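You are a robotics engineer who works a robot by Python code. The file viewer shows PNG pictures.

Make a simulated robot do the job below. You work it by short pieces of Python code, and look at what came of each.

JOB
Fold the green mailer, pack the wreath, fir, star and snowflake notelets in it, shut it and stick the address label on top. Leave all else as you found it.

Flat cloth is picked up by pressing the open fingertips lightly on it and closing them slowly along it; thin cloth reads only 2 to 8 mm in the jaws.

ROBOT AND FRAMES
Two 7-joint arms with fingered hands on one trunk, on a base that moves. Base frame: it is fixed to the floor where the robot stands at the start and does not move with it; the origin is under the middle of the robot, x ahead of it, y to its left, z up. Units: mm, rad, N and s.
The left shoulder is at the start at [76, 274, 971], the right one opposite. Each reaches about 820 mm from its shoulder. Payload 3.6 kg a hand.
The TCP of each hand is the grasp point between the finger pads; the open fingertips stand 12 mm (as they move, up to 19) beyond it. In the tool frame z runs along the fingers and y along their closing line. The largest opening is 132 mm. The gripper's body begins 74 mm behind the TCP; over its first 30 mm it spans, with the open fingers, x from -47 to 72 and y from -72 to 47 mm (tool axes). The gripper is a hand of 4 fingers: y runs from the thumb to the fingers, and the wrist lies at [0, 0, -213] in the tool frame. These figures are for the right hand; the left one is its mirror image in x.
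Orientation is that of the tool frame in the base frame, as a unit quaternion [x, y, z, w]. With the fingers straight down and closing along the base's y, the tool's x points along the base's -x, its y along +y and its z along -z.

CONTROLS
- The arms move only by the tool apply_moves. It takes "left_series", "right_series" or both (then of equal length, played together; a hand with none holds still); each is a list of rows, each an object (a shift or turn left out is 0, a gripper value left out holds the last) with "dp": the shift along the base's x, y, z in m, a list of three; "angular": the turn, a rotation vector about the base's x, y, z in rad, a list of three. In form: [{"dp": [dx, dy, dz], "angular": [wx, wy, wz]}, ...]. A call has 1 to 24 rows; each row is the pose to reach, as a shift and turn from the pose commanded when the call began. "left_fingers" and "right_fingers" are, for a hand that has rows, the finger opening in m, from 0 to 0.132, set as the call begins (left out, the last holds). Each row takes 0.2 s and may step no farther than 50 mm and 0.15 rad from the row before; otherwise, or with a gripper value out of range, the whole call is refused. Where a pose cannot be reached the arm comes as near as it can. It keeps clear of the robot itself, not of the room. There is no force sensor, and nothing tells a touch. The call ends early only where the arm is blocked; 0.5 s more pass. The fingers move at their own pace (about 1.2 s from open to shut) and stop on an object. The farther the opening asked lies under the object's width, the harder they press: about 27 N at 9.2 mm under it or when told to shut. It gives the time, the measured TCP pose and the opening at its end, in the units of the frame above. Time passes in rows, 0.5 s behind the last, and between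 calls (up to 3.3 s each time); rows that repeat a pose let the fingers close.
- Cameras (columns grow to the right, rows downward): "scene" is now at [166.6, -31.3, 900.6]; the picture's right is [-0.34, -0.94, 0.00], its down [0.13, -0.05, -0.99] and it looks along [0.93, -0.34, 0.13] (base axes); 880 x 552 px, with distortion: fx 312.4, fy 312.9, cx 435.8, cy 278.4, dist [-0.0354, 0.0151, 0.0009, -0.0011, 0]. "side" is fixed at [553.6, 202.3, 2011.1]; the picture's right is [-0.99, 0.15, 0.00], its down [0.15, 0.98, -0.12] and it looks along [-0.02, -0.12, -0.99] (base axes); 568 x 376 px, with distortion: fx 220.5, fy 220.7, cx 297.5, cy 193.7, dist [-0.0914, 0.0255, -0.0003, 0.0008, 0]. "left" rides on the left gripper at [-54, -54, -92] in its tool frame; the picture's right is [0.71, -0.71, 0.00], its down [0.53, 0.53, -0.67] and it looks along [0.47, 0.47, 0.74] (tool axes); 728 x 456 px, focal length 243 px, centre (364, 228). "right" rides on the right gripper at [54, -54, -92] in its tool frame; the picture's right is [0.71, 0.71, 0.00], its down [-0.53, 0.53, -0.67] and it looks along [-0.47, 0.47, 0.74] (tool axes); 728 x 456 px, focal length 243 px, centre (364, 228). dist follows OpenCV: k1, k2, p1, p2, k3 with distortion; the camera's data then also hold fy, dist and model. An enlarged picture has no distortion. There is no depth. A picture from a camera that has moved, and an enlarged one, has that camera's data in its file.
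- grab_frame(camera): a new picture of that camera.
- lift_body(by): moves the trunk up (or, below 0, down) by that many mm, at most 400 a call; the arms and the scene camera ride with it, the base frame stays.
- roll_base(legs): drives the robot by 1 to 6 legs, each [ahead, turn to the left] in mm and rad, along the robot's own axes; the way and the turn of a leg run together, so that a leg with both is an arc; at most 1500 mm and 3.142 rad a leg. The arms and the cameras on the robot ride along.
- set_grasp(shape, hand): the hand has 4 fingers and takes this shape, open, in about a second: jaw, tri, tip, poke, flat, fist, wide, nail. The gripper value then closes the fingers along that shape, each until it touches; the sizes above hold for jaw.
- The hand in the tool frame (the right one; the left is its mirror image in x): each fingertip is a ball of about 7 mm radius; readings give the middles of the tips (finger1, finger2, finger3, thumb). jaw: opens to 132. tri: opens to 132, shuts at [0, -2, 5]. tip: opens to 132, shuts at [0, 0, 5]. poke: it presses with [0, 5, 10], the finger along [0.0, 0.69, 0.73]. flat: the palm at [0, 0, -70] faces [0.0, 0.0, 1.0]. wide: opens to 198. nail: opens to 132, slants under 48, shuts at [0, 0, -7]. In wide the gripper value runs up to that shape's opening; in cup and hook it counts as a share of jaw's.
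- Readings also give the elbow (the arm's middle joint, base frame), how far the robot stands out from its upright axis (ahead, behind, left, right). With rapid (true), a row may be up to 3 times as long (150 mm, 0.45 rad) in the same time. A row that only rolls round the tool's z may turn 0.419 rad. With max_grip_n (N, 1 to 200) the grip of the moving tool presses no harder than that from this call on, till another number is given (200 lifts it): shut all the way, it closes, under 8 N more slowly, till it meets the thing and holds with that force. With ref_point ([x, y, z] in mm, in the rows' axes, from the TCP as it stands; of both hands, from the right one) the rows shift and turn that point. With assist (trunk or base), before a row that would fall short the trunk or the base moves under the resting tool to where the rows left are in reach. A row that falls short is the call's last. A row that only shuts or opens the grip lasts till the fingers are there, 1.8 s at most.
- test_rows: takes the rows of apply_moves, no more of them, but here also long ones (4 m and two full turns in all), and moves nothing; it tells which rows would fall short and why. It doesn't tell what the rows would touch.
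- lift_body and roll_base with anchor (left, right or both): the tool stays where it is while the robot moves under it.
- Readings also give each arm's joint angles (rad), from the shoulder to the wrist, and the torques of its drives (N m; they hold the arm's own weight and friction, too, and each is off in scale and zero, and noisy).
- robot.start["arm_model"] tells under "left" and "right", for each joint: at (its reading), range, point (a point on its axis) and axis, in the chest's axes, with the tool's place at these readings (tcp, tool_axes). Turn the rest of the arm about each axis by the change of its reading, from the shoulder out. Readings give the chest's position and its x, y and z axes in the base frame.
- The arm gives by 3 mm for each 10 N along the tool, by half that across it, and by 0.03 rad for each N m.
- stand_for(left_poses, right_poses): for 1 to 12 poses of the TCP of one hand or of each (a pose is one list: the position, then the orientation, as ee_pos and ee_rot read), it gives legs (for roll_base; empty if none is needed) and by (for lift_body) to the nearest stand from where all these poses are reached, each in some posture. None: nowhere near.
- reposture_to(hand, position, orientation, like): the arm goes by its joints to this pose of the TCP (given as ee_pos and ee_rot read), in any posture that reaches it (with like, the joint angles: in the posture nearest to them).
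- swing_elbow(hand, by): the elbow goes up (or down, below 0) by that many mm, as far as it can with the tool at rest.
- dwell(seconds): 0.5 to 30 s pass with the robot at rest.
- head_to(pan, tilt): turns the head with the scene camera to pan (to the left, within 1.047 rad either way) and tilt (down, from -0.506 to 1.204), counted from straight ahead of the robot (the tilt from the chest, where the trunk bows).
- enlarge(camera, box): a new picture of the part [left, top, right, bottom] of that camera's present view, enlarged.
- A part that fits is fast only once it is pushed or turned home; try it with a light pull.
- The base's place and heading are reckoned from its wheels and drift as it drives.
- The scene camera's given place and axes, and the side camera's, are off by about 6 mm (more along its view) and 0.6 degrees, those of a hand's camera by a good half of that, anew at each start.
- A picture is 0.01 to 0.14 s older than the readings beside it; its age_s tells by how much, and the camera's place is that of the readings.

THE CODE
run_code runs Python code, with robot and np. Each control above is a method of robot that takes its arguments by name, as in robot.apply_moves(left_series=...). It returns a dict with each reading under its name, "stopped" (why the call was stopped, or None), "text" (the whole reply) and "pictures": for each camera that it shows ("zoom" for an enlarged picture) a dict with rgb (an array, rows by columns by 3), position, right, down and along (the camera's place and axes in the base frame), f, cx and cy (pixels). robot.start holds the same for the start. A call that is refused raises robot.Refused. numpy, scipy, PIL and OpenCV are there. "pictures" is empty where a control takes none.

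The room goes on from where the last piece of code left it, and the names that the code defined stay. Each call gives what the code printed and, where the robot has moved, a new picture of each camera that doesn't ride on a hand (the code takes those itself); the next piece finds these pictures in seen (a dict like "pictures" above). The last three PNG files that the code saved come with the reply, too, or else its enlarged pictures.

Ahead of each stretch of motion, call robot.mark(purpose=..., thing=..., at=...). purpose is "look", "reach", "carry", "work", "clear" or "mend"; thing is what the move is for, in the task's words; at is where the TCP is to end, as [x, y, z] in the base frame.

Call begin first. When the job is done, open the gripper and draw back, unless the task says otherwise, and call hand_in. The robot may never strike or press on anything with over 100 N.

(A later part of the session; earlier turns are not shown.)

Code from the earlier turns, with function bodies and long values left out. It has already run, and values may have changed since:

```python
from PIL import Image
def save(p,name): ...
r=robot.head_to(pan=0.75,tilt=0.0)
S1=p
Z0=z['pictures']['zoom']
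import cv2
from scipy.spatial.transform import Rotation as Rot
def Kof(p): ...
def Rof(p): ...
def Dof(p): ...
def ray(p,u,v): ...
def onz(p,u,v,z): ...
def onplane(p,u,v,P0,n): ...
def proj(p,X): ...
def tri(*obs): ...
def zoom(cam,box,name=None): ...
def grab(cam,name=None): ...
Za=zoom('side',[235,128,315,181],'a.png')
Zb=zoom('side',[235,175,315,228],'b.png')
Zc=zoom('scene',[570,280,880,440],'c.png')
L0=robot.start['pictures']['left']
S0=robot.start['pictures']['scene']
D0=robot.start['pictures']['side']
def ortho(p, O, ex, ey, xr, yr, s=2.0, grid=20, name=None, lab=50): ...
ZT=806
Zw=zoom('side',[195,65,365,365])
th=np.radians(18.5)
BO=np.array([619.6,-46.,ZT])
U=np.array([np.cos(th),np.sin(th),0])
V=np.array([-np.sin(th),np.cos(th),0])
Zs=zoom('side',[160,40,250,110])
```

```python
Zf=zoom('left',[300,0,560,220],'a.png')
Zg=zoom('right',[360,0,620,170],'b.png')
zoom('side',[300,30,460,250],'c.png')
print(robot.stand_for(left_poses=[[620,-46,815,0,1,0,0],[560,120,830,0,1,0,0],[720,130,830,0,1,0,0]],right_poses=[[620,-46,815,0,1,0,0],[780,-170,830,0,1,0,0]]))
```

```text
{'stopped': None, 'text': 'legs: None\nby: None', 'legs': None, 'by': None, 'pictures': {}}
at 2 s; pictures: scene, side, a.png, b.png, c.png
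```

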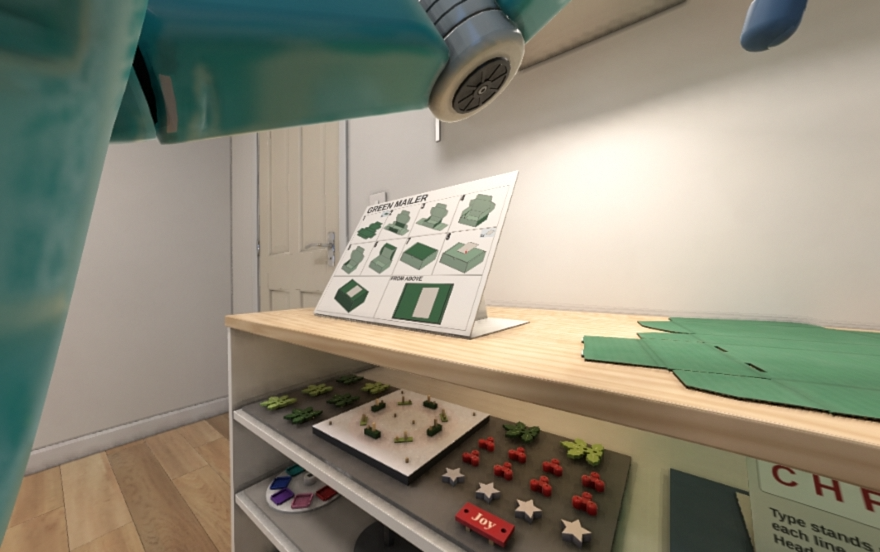

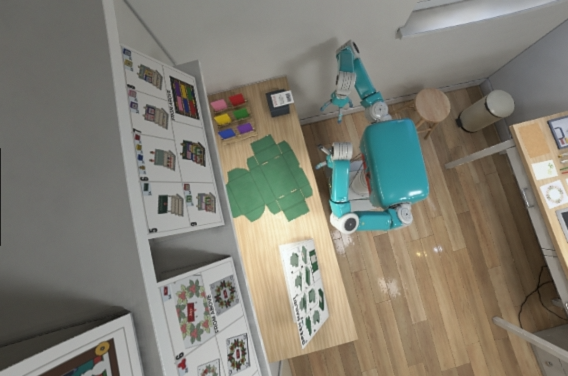

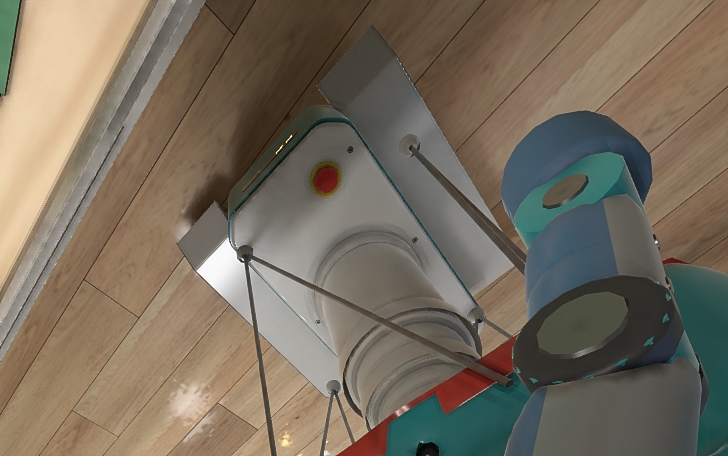

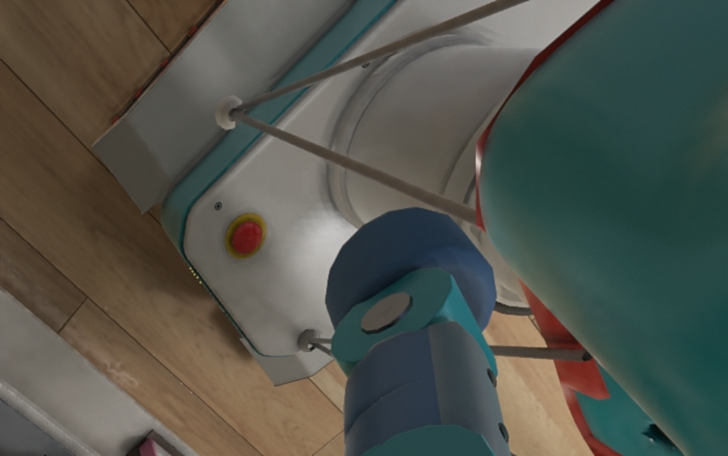

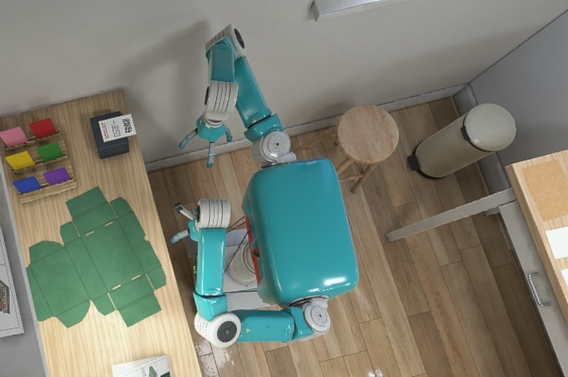

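```python
print('front right',tri((Zf,373,26),(Zg,93,147)))
print('front left',tri((Zf,177,243),(Zg,275,385)))
print('estop',tri((Zf,326,179),(Zg,246,237)))
AM=robot.start['arm_model']
def rodr(a,t):
    a=np.array(a)/np.linalg.norm(a); K=np.array([[0,-a[2],a[1]],[a[2],0,-a[0]],[-a[1],a[0],0]]); return np.eye(3)+np.sin(t)*K+(1-np.cos(t))*K@K
def fk_chest(h,q):
    m=AM[h]; R=np.eye(3); t=np.zeros(3); pts=[];axs=[]
    for i in range(7):
        p0=np.array(m['point'][i]); a=np.array(m['axis'][i])
        pts.append(R@p0+t); axs.append(R@a/np.linalg.norm(a))
        Ri=rodr(a,q[i]-m['at'][i]); t=R@(p0-Ri@p0)+t; R=R@Ri
    return R@np.array(m['tcp'])+t, R@np.array(m['tool_axes']).T, np.array(pts), np.array(axs)
def fk(h,q,ch):
    p,R,pts,axs=fk_chest(h,q); cp,cR=ch
    return cp+cR@p, cR@R, cp+pts@cR.T, axs@cR.T
def chest(r): return np.array(r['chest position']), np.array(r['chest axes']).T
for h in ('left','right'):
    p_,R_,pts,_=fk(h,r[h+'_joint angles'],chest(r)); print(h,p_,r[h+'_ee_pos'],pts[3],r[h+'_elbow']); print(np.round(R_,2)); print(pts)
```

```text
front right (array([ 250.9, -223.7,  106.5]), [0.8, 0.8])
front left (array([251.5, 210.4,  95.3]), [1.6, 1.6])
estop (array([180.5, -57. , 252.3]), [1.5, 1.5])
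left [353.2 -23.7 999. ] [353.7, -22.2, 998.0] [ 363.6  238.5 1089.1] [363.2, 238.5, 1089.8]
[[-1. -0.  0.]
 [-0.  1. -0.]
 [-0. -0. -1.]]
[[  53.7  213.7  945.3]
 [  75.7  273.   970.5]
 [ 163.5  270.6 1002.7]
 [ 363.6  238.5 1089.1]
 [ 378.9  154.8 1134.9]
 [ 353.2  -23.4 1211.9]
 [ 353.1  -23.6 1156.9]]
right [ 283.7 -308.  1001.4] [284.7, -307.1, 1000.5] [ 196.8 -544.8 1073.2] [197.7, -545.8, 1074.4]
[[-1. -0. -0.]
 [-0.  1. -0.]
 [ 0. -0. -1.]]
[[  53.7 -215.4  945.3]
 [  76.9 -276.5  964.4]
 [ 108.1 -360.7  990.7]
 [ 196.8 -544.8 1073.2]
 [ 236.4 -478.4 1131.3]
 [ 284.3 -307.6 1214.3]
 [ 284.2 -307.7 1159.3]]
at 2 s; pictures: none, as the robot has not moved
```

```python
robot.mark(purpose='reach',thing='green mailer',at=[354,-23,998])
r=robot.lift_body(by=190,anchor='both')
print(r['text'])
```

```text
time: 5.2
left_ee_pos: [353.5, -22.4, 996.8]
left_ee_rot: [0.0, 1.0, 0.0, -0.001]
left_width: 131.9
left_shape: jaw
left_fingertips: [[-73.5, 0.0, 5.2], [0.2, 72.7, 4.9], [73.2, -0.1, 5.1], [0.1, -73.2, 5.1]]
left_joint angles: [1.639, 0.379, -1.154, 1.745, -1.494, 1.679, 0.126]
left_joint torques: [11.34, 5.1, 5.13, -2.58, 0.02, 0.06, 0.22]
left_elbow: [361.1, 267.1, 1176.7]
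right_ee_pos: [283.1, -306.5, 1000.0]
right_ee_rot: [-0.001, 1.0, 0.0, -0.001]
right_width: 132.2
right_shape: jaw
right_fingertips: [[72.1, 0.1, 5.1], [-0.4, 71.7, 4.8], [-71.1, 0.4, 5.4], [0.8, -72.9, 5.3]]
right_joint angles: [1.21, 1.595, -0.902, 2.491, -1.29, 1.552, 2.775]
right_joint torques: [9.5, 4.76, 5.38, -1.08, 0.12, 0.11, -0.08]
right_elbow: [153.3, -565.6, 1214.2]
trunk travel left (down, up): [-415.0, 261.0]
robot x, y, heading: [-1.6, 2.3, 0.001]
stands out: [434.0, 250.0, 350.0, 630.0]
chest position: [7.4, 1.2, 1136.2]
chest axes: [[0.9994, 0.0, -0.0334], [0.0, 1.0, 0.0], [0.0334, 0.0, 0.9994]]
head pan, tilt: [0.75, -0.002]
at 5 s; pictures: scene, side
```

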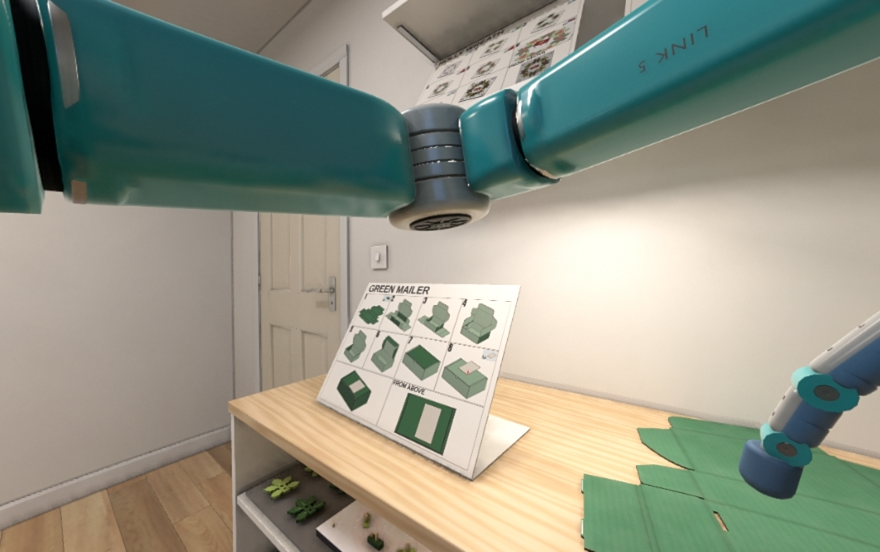

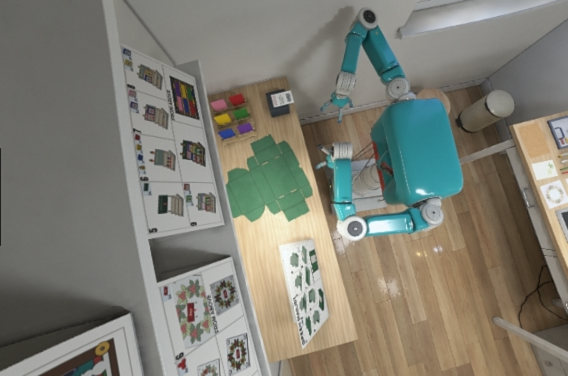

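```python
S2=seen['scene']
nT=np.array([np.cos(0.1),np.sin(0.1),0])
for uv in [(205,0),(0,360)]: X=onz(Zf,*uv,0); print('floor line',X,X@nT)
for uv in [(150,0),(0,283)]: X=onz(Zf,*uv,803); print('top line',X,X@nT)
for uv in [(228,404),(440,540)]: X=onz(S2,*uv,803); print('top S2',X,X@nT)
print('card corners',tri((S2,520,285),(S1,519,171)),onz(S2,473,481,803),onz(S2,530,428,803))
print('blank',onz(S2,583,475,806),tri((S2,583,475),(Zb,381,332)))
```

```text
floor line [448.  -70.1   0. ] 438.7813290831725
floor line [362.7 743.2   0. ] 435.1263938432626
top line [434.7 -58.9 803. ] 426.6607571391042
top line [420.5  93.4 803. ] 427.70324714020506
top S2 [335.4 881.6 803. ] 421.76418596643947
top S2 [392.8 288.5 803. ] 419.6738224178556
card corners (array([ 638.9,  325.3, 1073.4]), [0.5, 0.5]) [497.1 321.2 803. ] [695.6 334.1 803. ]
blank [609.2 210.6 806. ] (array([603.8, 208.7, 809.3]), [0.2, 0.2])
at 5 s; pictures: none, as the robot has not moved
```

```python
robot.mark(purpose='reach',thing='green mailer',at=[503,20,997])
r=robot.roll_base(legs=[[146,0.1]])
print(r['stopped'])
r=robot.head_to(pan=-0.22,tilt=0.72)
print(r['text'])
```

```text
None
time: 8.7
left_ee_pos: [503.3, 17.4, 998.4]
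left_ee_rot: [-0.051, 0.999, -0.001, -0.001]
left_width: 131.9
left_shape: jaw
left_fingertips: [[-73.5, 0.0, 5.2], [0.2, 72.7, 4.9], [73.2, -0.1, 5.1], [0.1, -73.2, 5.1]]
left_joint angles: [1.641, 0.379, -1.152, 1.744, -1.492, 1.681, 0.126]
left_joint torques: [11.23, 5.35, 4.97, -2.79, -0.09, -0.02, 0.22]
left_elbow: [478.8, 306.8, 1180.0]
right_ee_pos: [462.9, -271.4, 1000.8]
right_ee_rot: [-0.051, 0.999, 0.0, -0.001]
right_width: 132.2
right_shape: jaw
right_fingertips: [[72.1, 0.1, 5.1], [-0.4, 71.7, 4.8], [-71.1, 0.4, 5.4], [0.8, -72.9, 5.3]]
right_joint angles: [1.213, 1.593, -0.901, 2.489, -1.288, 1.552, 2.777]
right_joint torques: [8.83, 4.85, 5.22, -1.29, 0.02, 0.07, -0.11]
right_elbow: [362.5, -542.0, 1211.6]
trunk travel left (down, up): [-414.0, 262.0]
robot x, y, heading: [146.6, 5.4, 0.099]
stands out: [434.0, 252.0, 350.0, 630.0]
chest position: [156.2, 6.1, 1136.9]
chest axes: [[0.9942, 0.1026, -0.0334], [-0.1027, 0.9947, 0.0001], [0.0333, 0.0034, 0.9994]]
head pan, tilt: [-0.222, 0.721]
at 9 s; pictures: scene, side
```

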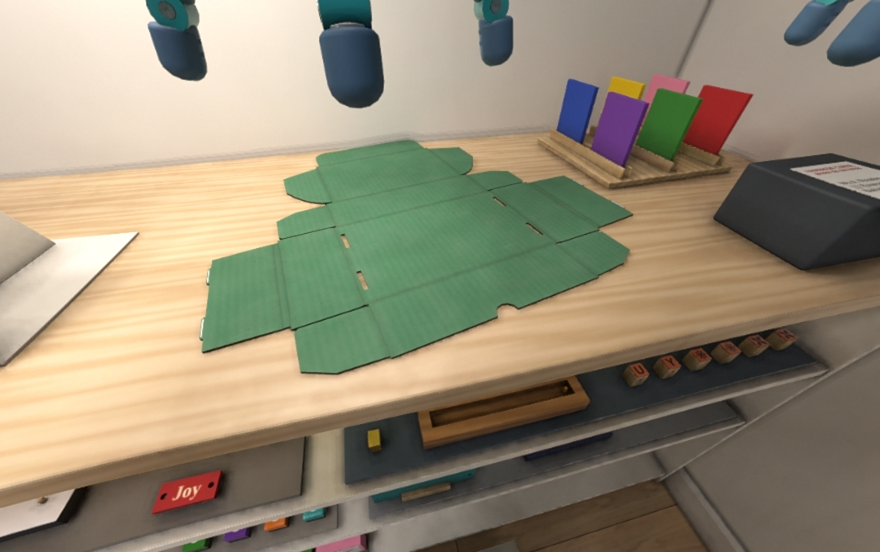

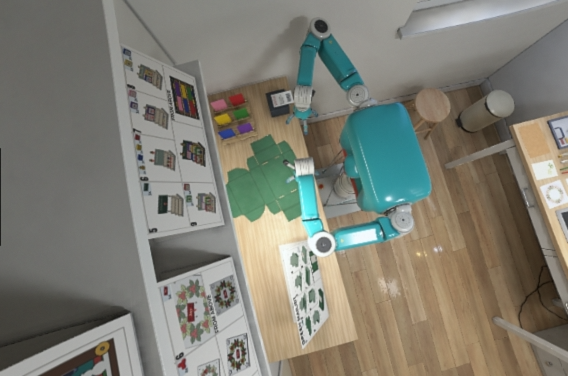

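```python
S3=seen['scene']; D3=seen['side']
robot.mark(purpose='reach',thing='green mailer back wall',at=[463,-271,1000])
r=robot.set_grasp(shape='nail',hand='right')
print(r['right_fingertips'],r['right_width'],r['right_ee_pos'])
grab('right','a.png')
zoom('scene',[740,0,880,100],'b.png')
zoom('scene',[290,0,440,120],'c.png')
```

```text
[[95.4, 0.1, -8.7], [-0.4, 71.7, 4.8], [-96.6, 0.5, -9.0], [0.8, -72.9, 5.3]] 132.3 [462.9, -271.4, 1000.8]
at 10 s; pictures: scene, side, a.png, b.png, c.png
```

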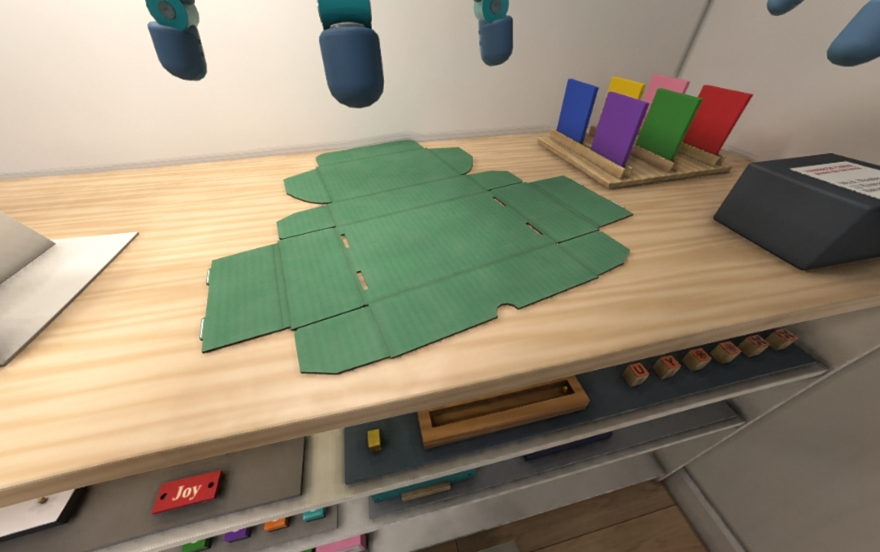

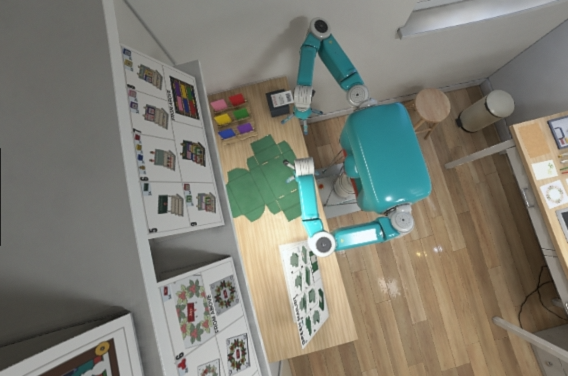

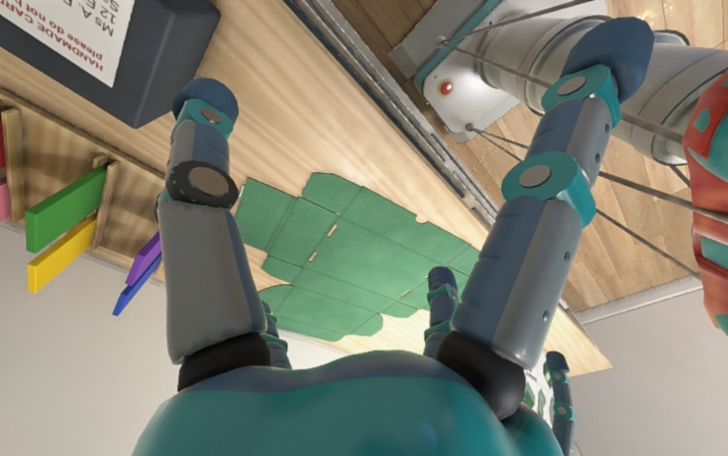

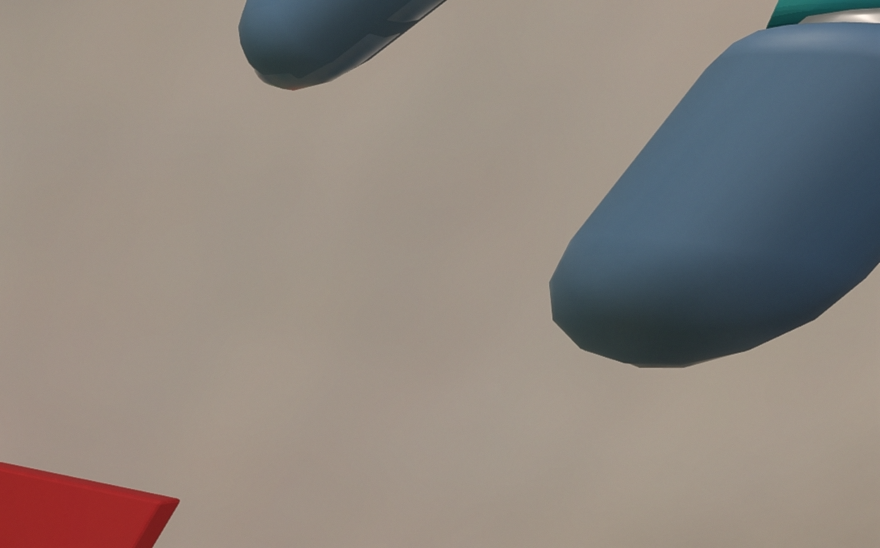

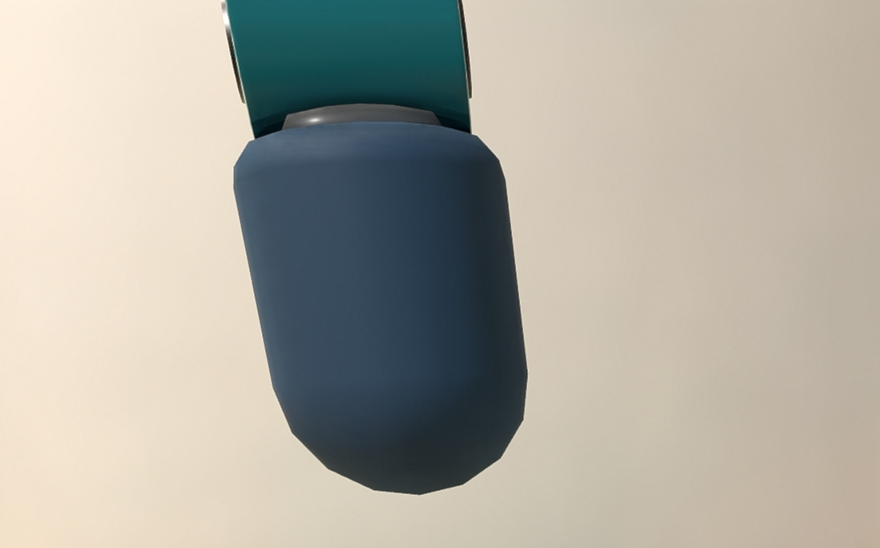

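```python
print({k:v for k,v in S3.items() if k!='rgb'})
def pose(r,h): return np.array(r[h+'_ee_pos']), Rot.from_quat(r[h+'_ee_rot']).as_matrix()
def tips(r,h):
    p,R=pose(r,h); return p+np.array(r[h+'_fingertips'])@R.T
S4=seen['scene']
for h in ('left','right'):
    T=tips(r,h); print(h,T, proj(S4,T),(T-S4['position'])@S4['along'])
ortho(S4,BO,V,U,(270,-270),(370,-170),s=2,grid=10,lab=50,name='a.png');
```

```text
{'position': array([ 312.9,    2. , 1014.5]), 'right': array([-0.1, -1. ,  0. ]), 'down': array([-0.7,  0.1, -0.8]), 'along': array([ 0.7, -0.1, -0.7]), 'f': 312.4, 'cx': 435.8, 'cy': 278.4, 'fy': 312.9, 'dist': array([-0.,  0.,  0., -0.,  0.]), 'model': 'radial', 'age_s': 0.023}
left [[576.4  24.9 993. ]
 [495.7  89.7 993.4]
 [430.5   9.8 993.5]
 [510.6 -55.4 993.4]] [[356.2  49.8]
 [201.6  69.2]
 [369.2  92.2]
 [497.7  59.4]] [208.5 142.4 100.8 166.4]
right [[ 368.  -281.  1009.7]
 [ 456.  -200.   996. ]
 [ 559.  -261.1 1009.6]
 [ 469.5 -344.   995.5]] [[5889.7 -807.1]
 [ 852.    61.1]
 [ 774.9   17.4]
 [1167.6   18.5]] [ 69.4 136.8 210.  160. ]
at 10 s; pictures: a.png
```

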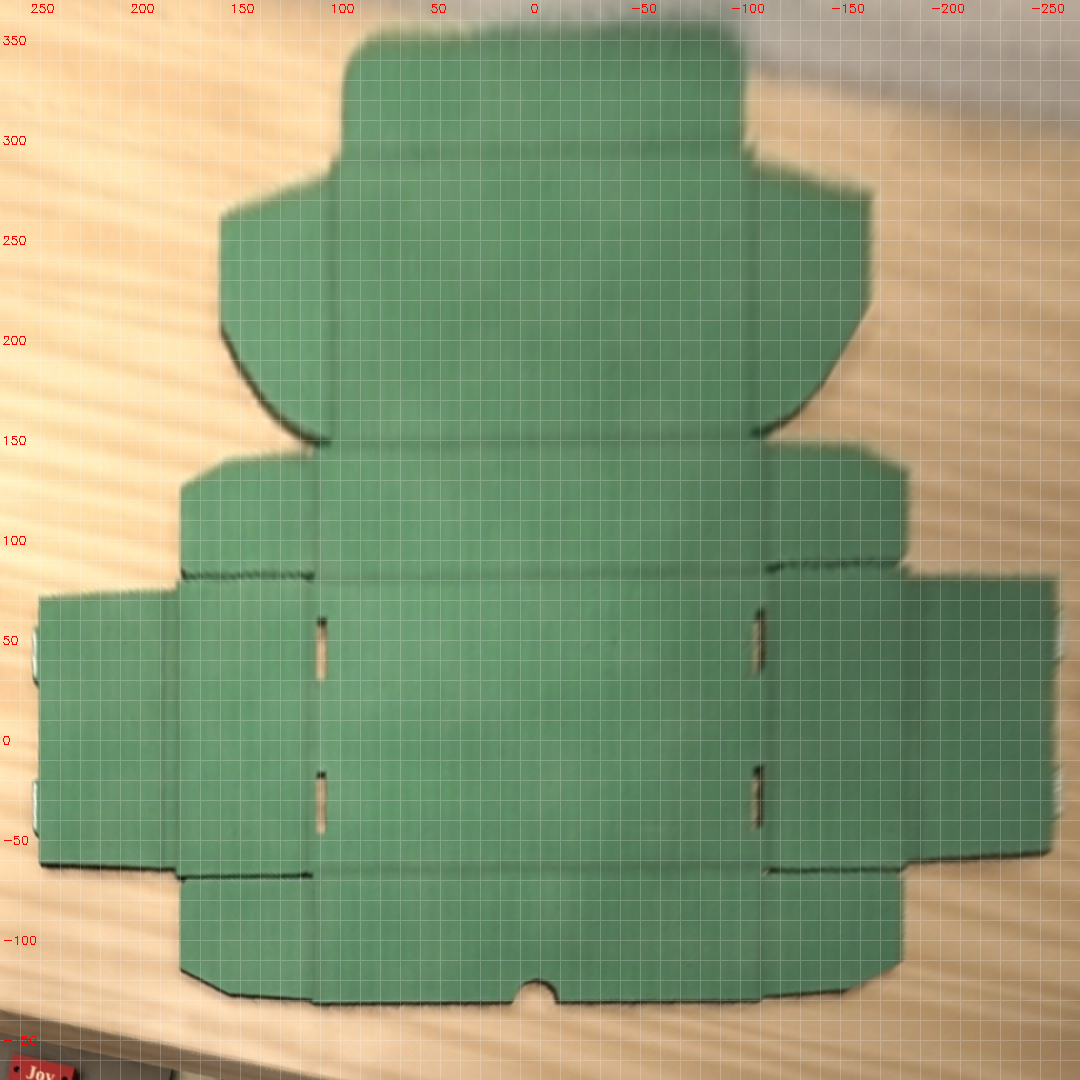

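```python
np.set_printoptions(precision=2,suppress=True,linewidth=160)
C1=zoom('scene',[190,215,430,385],'a.png')
C2=zoom('scene',[440,160,660,320],'b.png')
C3=zoom('scene',[140,0,540,125],'c.png')
```

```text
at 10 s; pictures: a.png, b.png, c.png
```

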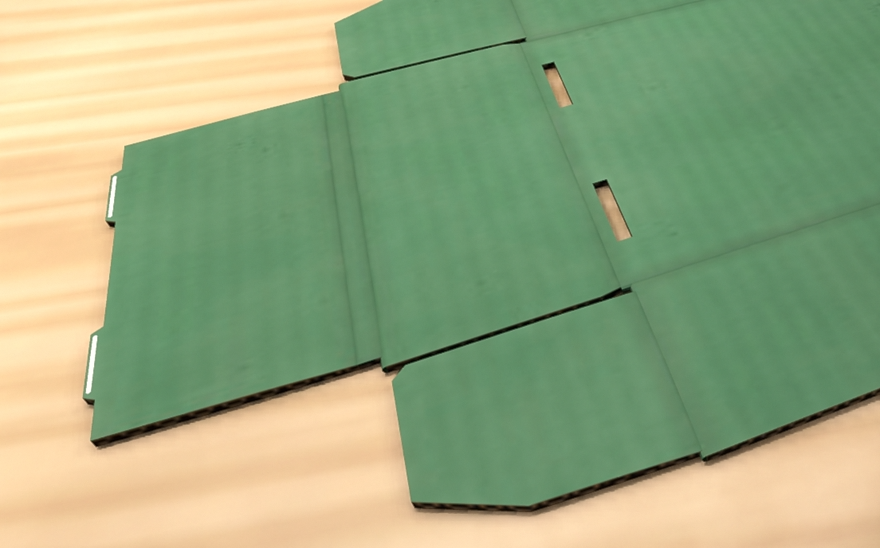

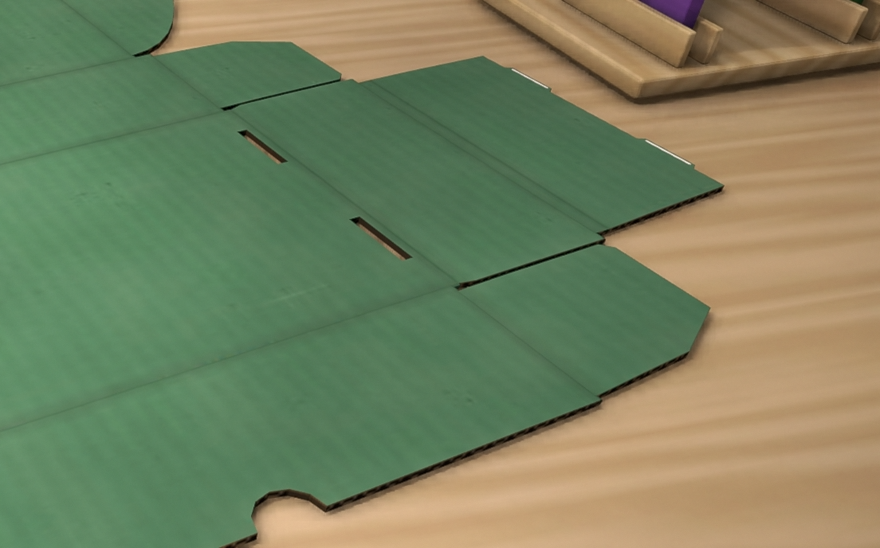

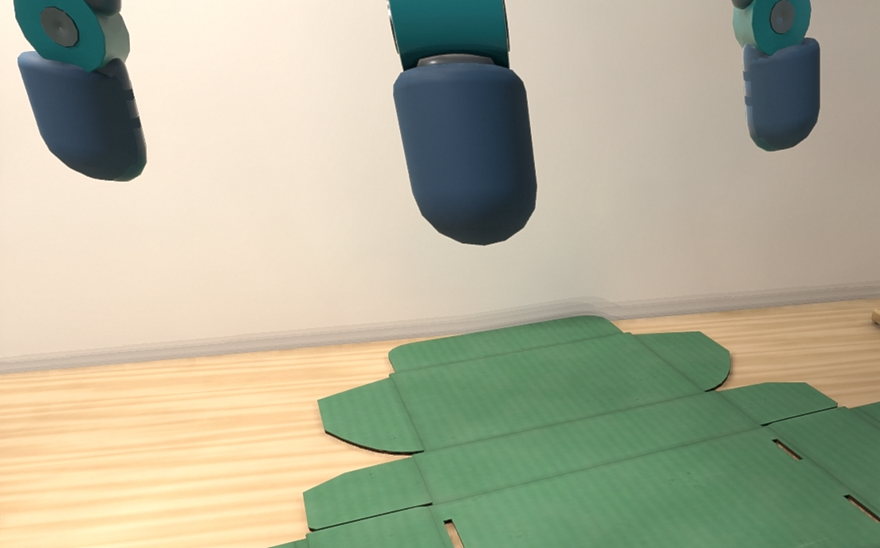

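```python
C4=zoom('right',[230,150,490,350],'a.png')
C5=grab('left','b.png')
C6=zoom('side',[245,90,345,190],'c.png')
```

```text
at 10 s; pictures: a.png, b.png, c.png
```

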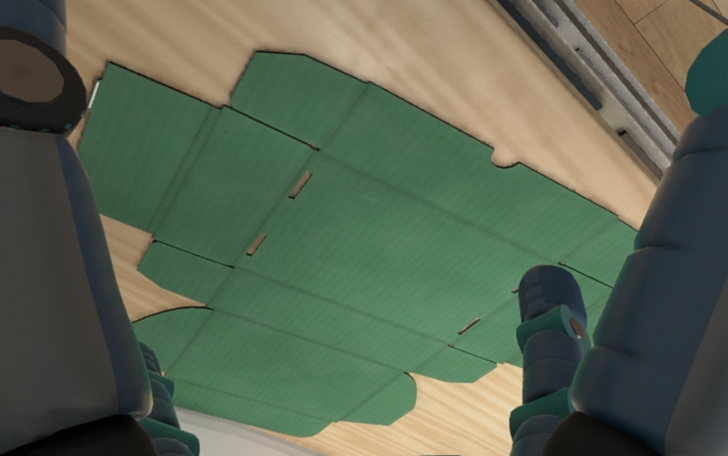

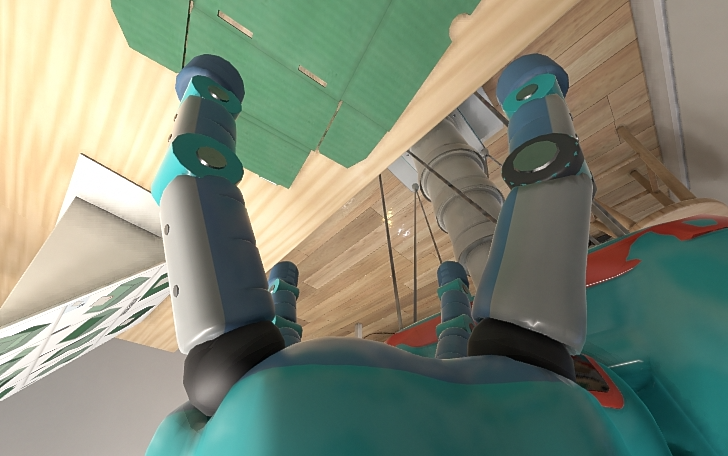

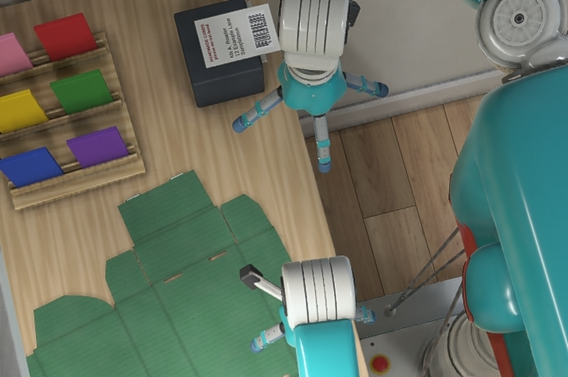

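```python
from scipy.optimize import least_squares
def corr(p,c,ep=None):
    q=dict(p); R=Rof(p); pos=np.array(p['position'],float)+R.T@c[:3]
    R2=(R.T@Rot.from_rotvec(c[3:6]).as_matrix()).T
    if ep is not None:
        Rz=Rot.from_rotvec([0,0,ep[2]]).as_matrix(); pos=Rz@pos+[ep[0],ep[1],0]; R2=R2@Rz.T
    q['position']=pos; q['right'],q['down'],q['along']=R2; return q
F0={'IW':(65,247),'SL':(37.5,105.5),'E1':(117,176),'E2':(130,151),'FW':(135.5,109.5),'LF':(248,157)}
FN=list(F0)
OB=[]
def add(p,cam,ep,d,s=1.5):
    for k,uv in d.items(): OB.append((p,cam,ep,k,np.array(uv,float),s))
add(C1,'scene',0,{'IWfL':(91,439),'IWbL':(125,145),'SLfL':(612.5,210),'SLbL':(557,85),'E1fL':(412,501),'E2fL':(533,505),'FWfL':(704,457),'E1bL':(335,23)})
add(C2,'scene',0,{'IWfR':(724,186),'IWbR':(483,56),'SLfR':(380.5,238),'SLbR':(262.5,146),'E1fR':(710,307),'E2fR':(690,351),'FWfR':(601,401),'E1bR':(292,42),'E2bR':(236,41)})
add(C3,'scene',0,{'LFbL':(318,400),'LFbR':(699,332),'E1bL':(303,491),'E1bR':(806,383)})
add(C4,'right',0,{'IWfR':(108,62),'E1fR':(256,52),'E2fR':(305,55),'FWfR':(371,82),'SLfR':(301,184),'SLbR':(256.5,244.5),'SLbL':(468.5,326),'FWfL':(618,215),'E1bR':(138,269),'E1bL':(473,382),'LFbL':(390,426)})
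add(C5,'left',0,{'SLbL':(235,23.5),'SLfL':(312,76),'IWfL':(289,188),'E1fL':(349,167),'E2fL':(367,158),'E1bL':(130,46)},1.0)
add(Za,'side',0,{'IWfR':(251,46),'IWbR':(109,116),'SLfR':(298,209),'SLbR':(213.5,250.5),'E1fR':(350,92),'E1bR':(87,219)})
add(Zb,'side',0,{'IWfL':(531,256),'IWbL':(381,332),'SLfL':(419,110),'SLbL':(333,154),'E1fL':(550,145),'E1bL':(279,281),'LFbL':(118,335)})
add(Zc,'scene',1,{'IWfL':(42,268),'IWbL':(40,204),'E1fL':(338,347),'SLfL':(540,295),'SLbL':(437,243),'LFbL':(194,163)},3)
add(L0,'left',1,{'IWfL':(170,137),'IWbL':(31,83)})
TL=tips(r,'left');TR=tips(r,'right')
PT=[(C3,'scene',TL[1],(115,150),10),(C3,'scene',TL[2],(478,195),14),(C3,'scene',TL[3],(772,124),9),
    (C6,'side',TR[2],(239,126),2.5),(C6,'side',TR[1],(324,168),2.5),(C6,'side',TR[0],(384,90),2.5),(C6,'side',TL[0],(256,347),2.5),(C6,'side',TL[2],(370,316),2.5)]
CN=['scene','side','left','right']
def unpack(x):
    c={n:x[6*i:6*i+6] for i,n in enumerate(CN)}; return c,x[24:27],x[27:31],{n:x[31+2*i:33+2*i] for i,n in enumerate(FN)}
def res(x,show=False):
    c,ep,b,F=unpack(x); out=[]
    u=np.array([np.cos(b[3]),np.sin(b[3]),0]);v=np.array([-u[1],u[0],0])
    for p,cam,e,k,uv,s in OB:
        f=F[k[:2]];X=b[:3]+u*f[0]*(1 if k[2]=='b' else -1)+v*f[1]*(1 if k[3]=='L' else -1)
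        d=proj(corr(p,c[cam],ep if e else None),X)-uv; out+=list(d/s)
        if show: print(cam,k,d)
    for p,cam,X,uv,s in PT:
        d=proj(corr(p,c[cam]),X)-uv; out+=list(d/s)
        if show: print(cam,'tip',d)
    for n in CN:
        k=1 if n in('scene','side') else 0.55
        out+=list(c[n][:3]/(k*np.array([3.5,3.5,6])))+list(c[n][3:]/(k*0.008))
    out+=list(ep/np.array([3,3,0.005]))
    return np.array(out)
x0=np.r_[np.zeros(27),620,-46,806,th,np.array([F0[n] for n in FN]).ravel()]
sol=least_squares(res,x0,x_scale='jac',loss='soft_l1'); CAL,ep,b,F=unpack(sol.x)
res(sol.x,True)
np.set_printoptions(precision=4); print(CAL,ep,b,F); cov=np.linalg.inv(sol.jac.T@sol.jac); print(np.sqrt(np.diag(cov))[27:31]); np.set_printoptions(precision=1)
```

```text
scene IWfL [ 0.34 -0.02]
scene IWbL [-0.01  1.06]
scene SLfL [-0.25 -0.7 ]
scene SLbL [ 0.09 -1.5 ]
scene E1fL [ 0.25 -0.22]
scene E2fL [-2.37  0.37]
scene FWfL [ 1.58 -0.73]
scene E1bL [-0.13 -0.21]
scene IWfR [-0.27 -0.63]
scene IWbR [0.94 0.33]
scene SLfR [0.67 0.29]
scene SLbR [0.05 0.22]
scene E1fR [-0.07  1.07]
scene E2fR [-1.09  1.08]
scene FWfR [ 0.96 -1.03]
scene E1bR [-0.22 -0.  ]
scene E2bR [-3.93  0.29]
scene LFbL [-0.17  0.17]
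scene LFbR [ 1.17 -0.48]
scene E1bL [-0.05  1.6 ]
scene E1bR [-0.1  -0.27]
right IWfR [1.03 0.36]
right E1fR [ 0.29 -0.45]
right E2fR [ 0.26 -0.19]
right FWfR [-0.88 -0.64]
right SLfR [-0.42  0.54]
right SLbR [-0.13  0.05]
right SLbL [ 0.32 -0.15]
right FWfL [0.65 0.65]
right E1bR [-0.69  0.34]
right E1bL [0.08 0.54]
right LFbL [-0.61 -0.85]
left SLbL [ 0.2  -0.15]
left SLfL [ 0.72 -0.35]
left IWfL [-0.33  0.25]
left E1fL [-1.66  0.58]
left E2fL [-0.48 -0.66]
left E1bL [0.1  0.22]
side IWfR [ 1.46 -0.96]
side IWbR [-0.73 -1.13]
side SLfR [0.79 0.84]
side SLbR [0.86 0.82]
side E1fR [-0.99 -0.65]
side E1bR [-0.29  0.29]
side IWfL [ 0.4  -0.38]
side IWbL [0.52 0.01]
side SLfL [-0.64  1.  ]
side SLbL [-0.85  0.29]
side E1fL [ 0.06 -0.59]
side E1bL [0.84 0.11]
side LFbL [-0.49 -0.19]
scene IWfL [2.   0.36]
scene IWbL [ 0.43 -0.68]
scene E1fL [ 1.75 -1.07]
scene SLfL [-3.26  1.22]
scene SLbL [-0.62  0.7 ]
scene LFbL [0.58 0.35]
left IWfL [3.27 2.53]
left IWbL [-0.93  0.16]
scene tip [-8.01 -3.79]
scene tip [-4.    2.92]
scene tip [ 3.09 -3.64]
side tip [-0.36  1.17]
side tip [-0.08 -3.01]
side tip [-2.14  2.25]
side tip [ 0.77 -0.1 ]
side tip [-1.95  3.01]
{'scene': array([ 4.2513, -1.3128,  2.7198, -0.012 , -0.0079,  0.0036]), 'side': array([-0.241 ,  1.3404, -1.7026, -0.0012, -0.0013, -0.004 ]), 'left': array([-0.6306,  2.6061,  2.9532, -0.0043, -0.0016, -0.0028]), 'right': array([ 0.5904,  0.4288, -1.5339, -0.0017,  0.0006,  0.0023])} [-1.6103 -0.0003  0.0027] [622.2757 -43.7115 804.8149   0.3235] {'IW': array([ 65.0968, 247.3722]), 'SL': array([ 37.7843, 106.5484]), 'E1': array([117.8954, 176.7354]), 'E2': array([131.1784, 151.5982]), 'FW': array([136.0775, 109.8696]), 'LF': array([247.9491, 157.1209])}
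[1.2791 1.1271 1.305  0.0029]
at 10 s; pictures: none, as the robot has not moved
```

```python
from scipy.spatial.transform import Slerp
def cal(p,cam): return corr(p,CAL[cam])
def G(cam,name=None): return cal(grab(cam,name),cam)
def Zm(cam,box,name=None): return cal(zoom(cam,box,name),cam)
def unit(a): a=np.array(a,float); return a/np.linalg.norm(a)
def ori(z,y):
    z=unit(z); y=np.array(y,float); y=unit(y-z*(y@z)); return np.column_stack([np.cross(y,z),y,z])
class Fr:
    def __init__(s,O,th):
        s.O=np.array(O,float); s.th=th; s.R=Rot.from_rotvec([0,0,th]).as_matrix()
    def __call__(s,*a): return s.O+np.array(a if len(a)==3 else a[0],float)@s.R.T
    def inv(s,X): return (np.array(X,float)-s.O)@s.R
    def ori(s,z,y): return s.R@ori(z,y)
BX=Fr(b[:3],b[3]); TB=Fr([146.6,5.4,0],0.1)
print('box in table frame',TB.inv(BX.O))
ST={'r':r}
CMD={h:pose(r,h) for h in('left','right')}
def sync(h=None):
    for k in ([h] if h else ['left','right']): CMD[k]=pose(ST['r'],k)
def ang(Ra,Rb): return np.linalg.norm(Rot.from_matrix(Rb@Ra.T).as_rotvec())
def interp(a,b,t):
    return a[0]+(b[0]-a[0])*t, Rot.from_rotvec(Rot.from_matrix(b[1]@a[1].T).as_rotvec()*t).as_matrix()@a[1]
def plan(L=None,R=None,step=40,astep=0.14,start=None):
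    # L,R: lists of waypoints (pos,R or None) of equal length; step may be a list
    W_={h:w for h,w in(('left',L),('right',R)) if w}; n=max(len(w) for w in W_.values())
    cur={h:(start or CMD)[h] for h in W_}; out={h:[] for h in W_}
    for i in range(n):
        st=step[i] if isinstance(step,(list,tuple)) else step; tg={};k=1
        for h,w in W_.items():
            x=w[i] if i<len(w) and w[i] is not None else cur[h]
            tg[h]=(np.array(x[0],float),cur[h][1] if x[1] is None else x[1])
            k=max(k,int(np.ceil(np.linalg.norm(tg[h][0]-cur[h][0])/st-1e-6)),int(np.ceil(ang(cur[h][1],tg[h][1])/astep-1e-6)))
        for h in W_:
            out[h]+=[interp(cur[h],tg[h],(j+1)/k) for j in range(k)]; cur[h]=tg[h]
    return out
def rows(h,ps,base=None):
    p0,R0_=base or CMD[h]
    return [{'dp':[float(v) for v in (p-p0)/1000],'angular':[float(v) for v in Rot.from_matrix(R@R0_.T).as_rotvec()]} for p,R in ps]
def status(fr=None):
    r=ST['r']; fr=fr or BX
    for h in('left','right'):
        p,R=pose(r,h)
        print(h[0].upper(),'tcp',fr.inv(p),'err',(p-CMD[h][0])@fr.R,'aerr %.3f'%ang(R,CMD[h][1]),'w',r[h+'_width'],'q',np.round(r[h+'_joint angles'],2).tolist(),'elb',TB.inv(r[h+'_elbow']))
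        print('   tau',r[h+'_joint torques'])
    print('t',r['time'],'chest',r['chest position'],'stopped',r['stopped'])
def run(P,lf=None,rf=None,show=True,**kw):
    n=len(next(iter(P.values()))); nc=int(np.ceil(n/24)); per=int(np.ceil(n/nc))
    for i in range(0,n,per):
        a=dict(kw)
        for h in P: a[h+'_series']=rows(h,P[h][i:i+per])
        if i==0:
            if lf is not None: a['left_fingers']=lf/1000
            if rf is not None: a['right_fingers']=rf/1000
        r=robot.apply_moves(**a); ST['r']=r
        for h in P: CMD[h]=P[h][i:i+per][-1]
        if r['stopped']:
            print('STOPPED',r['stopped']); print(r['text']); break
    if show: status()
    return r
def go(L=None,R=None,step=40,astep=0.14,**kw): return run(plan(L,R,step,astep),**kw)
def test(P):
    a={}
    for h in P:
        ps=P[h]; k=int(np.ceil(len(ps)/24)); ps=ps[::-1][::k][::-1]; a[h+'_series']=rows(h,ps)
    print(robot.test_rows(**a)['text'])
def ik(h,tg,q0,ch=None,it=40):
    ch=ch or chest(ST['r']); q=np.array(q0,float); rg=np.array(AM[h]['range'])
    for _ in range(it):
        p,R,pts,ax=fk(h,q,ch); e=np.r_[(tg[0]-p)/200,Rot.from_matrix(tg[1]@R.T).as_rotvec()]
        if np.linalg.norm(e)<1e-3: break
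        J=np.vstack([np.cross(ax,p-pts).T/200,ax.T]); w=np.ones(7)
        for _2 in range(3):
            dq=w*(J.T@np.linalg.solve((J*w)@J.T+1e-3*np.eye(6),e)); bad=((q+dq>rg[:,1])|(q+dq<rg[:,0]))&(w>0)
            if not bad.any(): break
            w[bad]=0
        q=np.clip(q+dq*min(1,0.3/max(abs(dq).max(),1e-9)),rg[:,0],rg[:,1])
    return q,np.linalg.norm(e)*200,pts
def sim(P,every=4,q0=None):
    for h in P:
        q=np.array(q0[h] if q0 else ST['r'][h+'_joint angles'])
        for i,tg in enumerate(P[h]):
            q,e,pts=ik(h,tg,q)
            if i%every==0 or i==len(P[h])-1 or e>2: print(h[0],i,'tcp',TB.inv(tg[0]),'e %.1f'%e,np.round(q,2).tolist(),'elb',TB.inv(pts[3]),'wr',TB.inv(pts[5]))
def mark(purpose,thing,at): robot.mark(purpose=purpose,thing=thing,at=[float(round(v,1)) for v in at])
S4c=cal(S4,'scene')
for uv in [(0,490),(320,411),(600,343),(860,283)]: print('edge',TB.inv(onz(S4c,*uv,802)))
for n,uv in dict(rackFL=(610,187),rackBL=(538,143),rackFR=(729,171),dispBL=(714,219),dispFL=(805,268),cardF=(4,364),cardB=(137,234),wall=(200,165)).items(): print(n,TB.inv(onz(S4c,*uv,802)))
print(TB.inv(chest(r)[0]), TB.inv(S4c['position']))
Zm('scene',[0,370,500,552],'a.png');
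```

```text
box in table frame [468.4 -96.4 804.8]
edge [274.  212.9 802. ]
edge [280.5  34.3 802. ]
edge [ 288.9 -188.7  802. ]
edge [ 296.8 -485.   802. ]
rackFL [ 539.9 -374.7  802. ]
rackBL [ 741.3 -355.2  802. ]
rackFR [ 549.8 -608.4  802. ]
dispBL [ 429.3 -451.4  802. ]
dispFL [ 326.3 -459.5  802. ]
cardF [374.4 280.7 802. ]
cardB [560.3 271.5 802. ]
wall [782.  269.1 802. ]
[   9.6   -0.3 1136.9] [ 167.   -24.8 1013.6]
at 10 s; pictures: a.png
```

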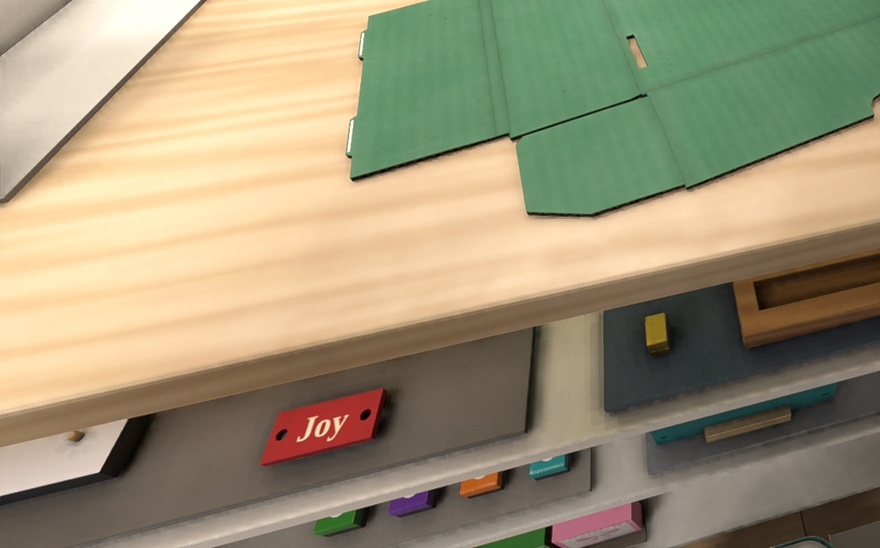

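```python
E_=Zm('scene',[0,370,500,552])
for uv in [(0,412),(440,316),(878,222)]: print('edge',TB.inv(onz(E_,*uv,802)))
B1=Fr(TB(378,-70,804.8),0.1)
t=np.radians(30)
zl=[0,-np.sin(t),-np.cos(t)]
# left: two fingertips spread along u; camera toward the robot
def rollz(R,a): return R@Rot.from_rotvec([0,0,a]).as_matrix()
for a in (np.pi/4,-np.pi/4,3*np.pi/4,-3*np.pi/4):
    Rl=rollz(ori(zl,[0,1,0]),a); print('roll',round(a,2),'cam',Rl@[-54,-54,-92])
    P=plan(L=[(BX(-5,35,40),BX.R@Rl),(BX(-5,35,20),None),(B1(-5,35,20),B1.R@Rl)]); sim(P,100)
def arcR(th_,rho,v,R0_):
    Q=Rot.from_rotvec([0,-th_,0]).as_matrix(); return B1(np.array([71,v,0])+Q@[rho,0,0]),B1.R@Q@R0_
for yaw in (0,20,35):
    t=np.radians(35); y=np.radians(yaw); d=np.array([np.sin(y),np.cos(y),0])
    R0_=ori(d*np.sin(t)+[0,0,-np.cos(t)],-d)
    print('yaw',yaw)
    P=plan(R=[(B1(200,-170,80),B1.R@R0_),arcR(0,140,-157,R0_)]+[arcR(np.radians(a),140,-157,R0_) for a in (30,60,90,115)]); sim(P,5)
```

```text
edge [275.6 216.3 802. ]
edge [276.9  78.2 802. ]
edge [277.9 -96.6 802. ]
roll 0.79 cam [ -0.  -20.1 117.9]
l 0 tcp [372.7 -30.3 972.8] e 0.0 [1.57, 0.39, -1.18, 1.75, -1.6, 1.59, -0.0] elb [ 361.9  275.2 1158.2] wr [ 364.7  -13.  1184.9]
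l 9 tcp [373.  -35.  824.8] e 0.0 [1.16, 0.53, -1.32, 1.84, -1.91, 0.98, -0.85] elb [ 329.6  356.2 1038.7] wr [ 373.    71.6 1009.1]
roll -0.79 cam [76.4 46.  79.7]
l 0 tcp [367.2 -28.1 981.3] e 0.0 [1.59, 0.39, -1.16, 1.72, -1.53, 1.61, 0.18] elb [ 361.8  272.6 1162.7] wr [ 370.4  -15.  1193.8]
l 12 tcp [373.  -35.  824.8] e 0.0 [1.09, 0.51, -1.24, 1.83, -1.95, 1.06, 0.68] elb [ 321.1  356.1 1018.7] wr [ 373.    71.5 1009.2]
roll 2.36 cam [-76.4  46.   79.7]
l 0 tcp [362.3 -26.1 988.8] e 0.0 [1.63, 0.37, -1.17, 1.75, -1.55, 1.65, -0.01] elb [ 361.3  265.1 1173.1] wr [ 354.8  -22.8 1201.6]
l 19 tcp [373.  -35.  824.8] e 0.0 [1.3, 0.55, -1.49, 1.84, -1.85, 0.83, -2.36] elb [ 344.1  350.7 1080.2] wr [ 373.    71.6 1009.1]
roll -2.36 cam [  0.  112.1  41.5]
l 0 tcp [361.4 -25.8 990.3] e 0.0 [1.62, 0.37, -1.16, 1.71, -1.49, 1.66, 0.21] elb [ 361.4  266.5 1170.4] wr [ 368.3  -21.  1203.1]
l 22 tcp [373.  -35.  824.8] e 0.0 [1.08, 0.51, -1.24, 1.83, -1.95, 1.06, 2.25] elb [ 320.7  356.1 1017.9] wr [ 373.1   71.5 1009.2]
yaw 0
r 0 tcp [ 299.7 -304.1  995.8] e 0.0 [1.19, 1.57, -0.91, 2.48, -1.36, 1.53, 2.65] elb [ 163.9 -564.5 1207.2] wr [ 291.5 -304.6 1208.5]
r 5 tcp [ 363.  -289.5  970.5] e 0.0 [1.1, 1.5, -0.93, 2.4, -1.62, 1.37, 1.97] elb [ 177.3 -562.5 1183. ] wr [ 316.6 -308.7 1177.4]
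r 10 tcp [ 426.2 -275.   945.3] e 0.0 [1.01, 1.44, -0.95, 2.22, -1.69, 1.12, 1.16] elb [ 185.9 -560.4 1157.5] wr [ 362.6 -331.7 1140.4]
r 15 tcp [ 489.5 -260.4  920.1] e 0.0 [0.97, 1.28, -0.97, 1.88, -1.5, 1.0, 0.17] elb [ 216.  -542.4 1121.4] wr [ 437.2 -356.5 1102.7]
r 20 tcp [ 552.7 -245.8  894.9] e 0.0 [1.03, 0.99, -0.93, 1.37, -1.29, 1.19, -0.85] elb [ 272.8 -487.1 1081.1] wr [ 535.4 -365.7 1070. ]
r 25 tcp [ 589.  -227.   804.8] e 0.0 [1.05, 0.68, -0.97, 0.84, -1.29, 1.25, -1.42] elb [ 311.7 -408.1 1038.5] wr [ 588.9 -349.2  979.1]
r 30 tcp [ 557.4 -227.   887.6] e 0.0 [0.81, 1.11, -0.91, 1.75, -1.72, 0.63, -1.11] elb [ 222.9 -524.2 1059.2] wr [ 451.3 -349.2 1025.9]
r 35 tcp [ 484.  -227.   935.4] e 0.0 [0.21, 1.07, -0.5, 2.18, -2.8, 0.33, -0.75] elb [ 102.8 -545.6  982.2] wr [ 315.5 -349.2  980.6]
r 40 tcp [ 404.6 -227.   935. ] e 0.0 [-0.21, 0.75, -0.36, 2.13, -2.84, -0.28, -1.47] elb [ -13.3 -487.9  904.5] wr [ 239.5 -349.2  878.9]
r 41 tcp [ 389.8 -227.   931.7] e 0.0 [-0.22, 0.74, -0.39, 2.08, -2.84, -0.44, -1.57] elb [ -19.9 -485.   903.1] wr [ 231.8 -349.2  858. ]
yaw 20
r 0 tcp [ 300.9 -303.8  995.3] e 0.0 [1.2, 1.56, -0.91, 2.47, -1.36, 1.54, 2.66] elb [ 166.9 -563.5 1206. ] wr [ 292.8 -302.8 1208. ]
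r 5 tcp [ 370.2 -287.9  967.7] e 0.0 [1.12, 1.45, -0.95, 2.39, -1.66, 1.42, 2.02] elb [ 190.8 -556.6 1177.5] wr [ 321.3 -298.2 1174.6]
r 10 tcp [ 439.5 -271.9  940. ] e 0.0 [1.04, 1.38, -0.99, 2.21, -1.81, 1.16, 1.26] elb [ 201.2 -552.6 1151.6] wr [ 366.4 -315.4 1135.2]
r 15 tcp [ 508.7 -256.   912.4] e 0.0 [1.02, 1.25, -1.03, 1.89, -1.65, 0.95, 0.31] elb [ 226.4 -535.5 1121.5] wr [ 438.4 -340.1 1094.9]
r 20 tcp [ 578.  -240.   884.8] e 0.0 [1.05, 0.98, -0.99, 1.37, -1.35, 1.05, -0.79] elb [ 277.2 -482.3 1081.5] wr [ 536.2 -354.8 1059.1]
r 25 tcp [ 579.6 -227.   839.8] e 0.0 [0.91, 0.99, -1.03, 1.52, -1.58, 0.71, -0.78] elb [ 254.6 -494.9 1052.6] wr [ 494.1 -341.9  997.4]
r 30 tcp [ 531.8 -227.   913.2] e 0.0 [0.47, 1.1, -0.7, 2.02, -2.66, 0.39, -0.25] elb [ 158.7 -540.6 1009.2] wr [ 368.  -341.8  986.2]
r 35 tcp [ 449.  -227.   944.8] e 0.0 [-0.1, 0.71, -0.32, 2.12, -2.86, -0.09, -0.94] elb [  19.9 -479.1  893.6] wr [ 274.6 -341.8  903. ]
r 39 tcp [ 389.8 -227.   931.7] e 0.0 [-0.16, 0.67, -0.44, 1.92, -2.86, -0.72, -1.3] elb [  -2.5 -467.9  886.8] wr [ 249.5 -341.8  820.1]
yaw 35
r 0 tcp [ 302.4 -303.5  994.7] e 0.0 [1.2, 1.55, -0.91, 2.47, -1.37, 1.55, 2.67] elb [ 169.6 -562.6 1204.8] wr [ 294.1 -301.2 1207.4]
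r 5 tcp [ 379.  -285.8  964.2] e 0.0 [1.14, 1.41, -0.97, 2.37, -1.71, 1.46, 2.04] elb [ 202.2 -551.  1172.3] wr [ 327.3 -289.9 1170.7]
r 10 tcp [ 455.5 -268.2  933.6] e 0.0 [1.07, 1.33, -1.03, 2.18, -1.89, 1.19, 1.29] elb [ 215.3 -544.2 1145.2] wr [ 374.8 -303.2 1127.5]
r 15 tcp [ 532.1 -250.6  903.1] e 0.0 [1.05, 1.2, -1.09, 1.84, -1.76, 0.91, 0.34] elb [ 240.1 -524.9 1117.9] wr [ 449.3 -327.7 1083.5]
r 20 tcp [ 585.3 -231.3  831.5] e 0.0 [1.01, 0.96, -1.12, 1.43, -1.55, 0.81, -0.42] elb [ 274.2 -480.1 1066.2] wr [ 515.2 -331.4 1005.8]
r 25 tcp [ 570.2 -227.   874.8] e 0.0 [0.78, 1.1, -1.0, 1.84, -2.42, 0.48, 0.09] elb [ 217.9 -523.8 1048.5] wr [ 422.3 -327.1  990.8]
r 30 tcp [ 501.5 -227.   930.7] e 0.0 [0.04, 0.65, -0.3, 2.09, -2.77, 0.27, -0.6] elb [  62.9 -463.5  883.7] wr [ 313.6 -327.1  932.7]
r 35 tcp [ 419.4 -227.   938.2] e 0.0 [-0.14, 0.59, -0.39, 1.93, -2.83, -0.58, -1.0] elb [   3.9 -447.1  872.1] wr [ 264.4 -327.1  832.1]
r 37 tcp [ 389.8 -227.   931.7] e 0.0 [-0.11, 0.61, -0.48, 1.8, -2.83, -0.9, -1.13] elb [  11.6 -450.2  873.4] wr [ 261.4 -327.1  794.5]
at 10 s; pictures: 048_zoom.png
```

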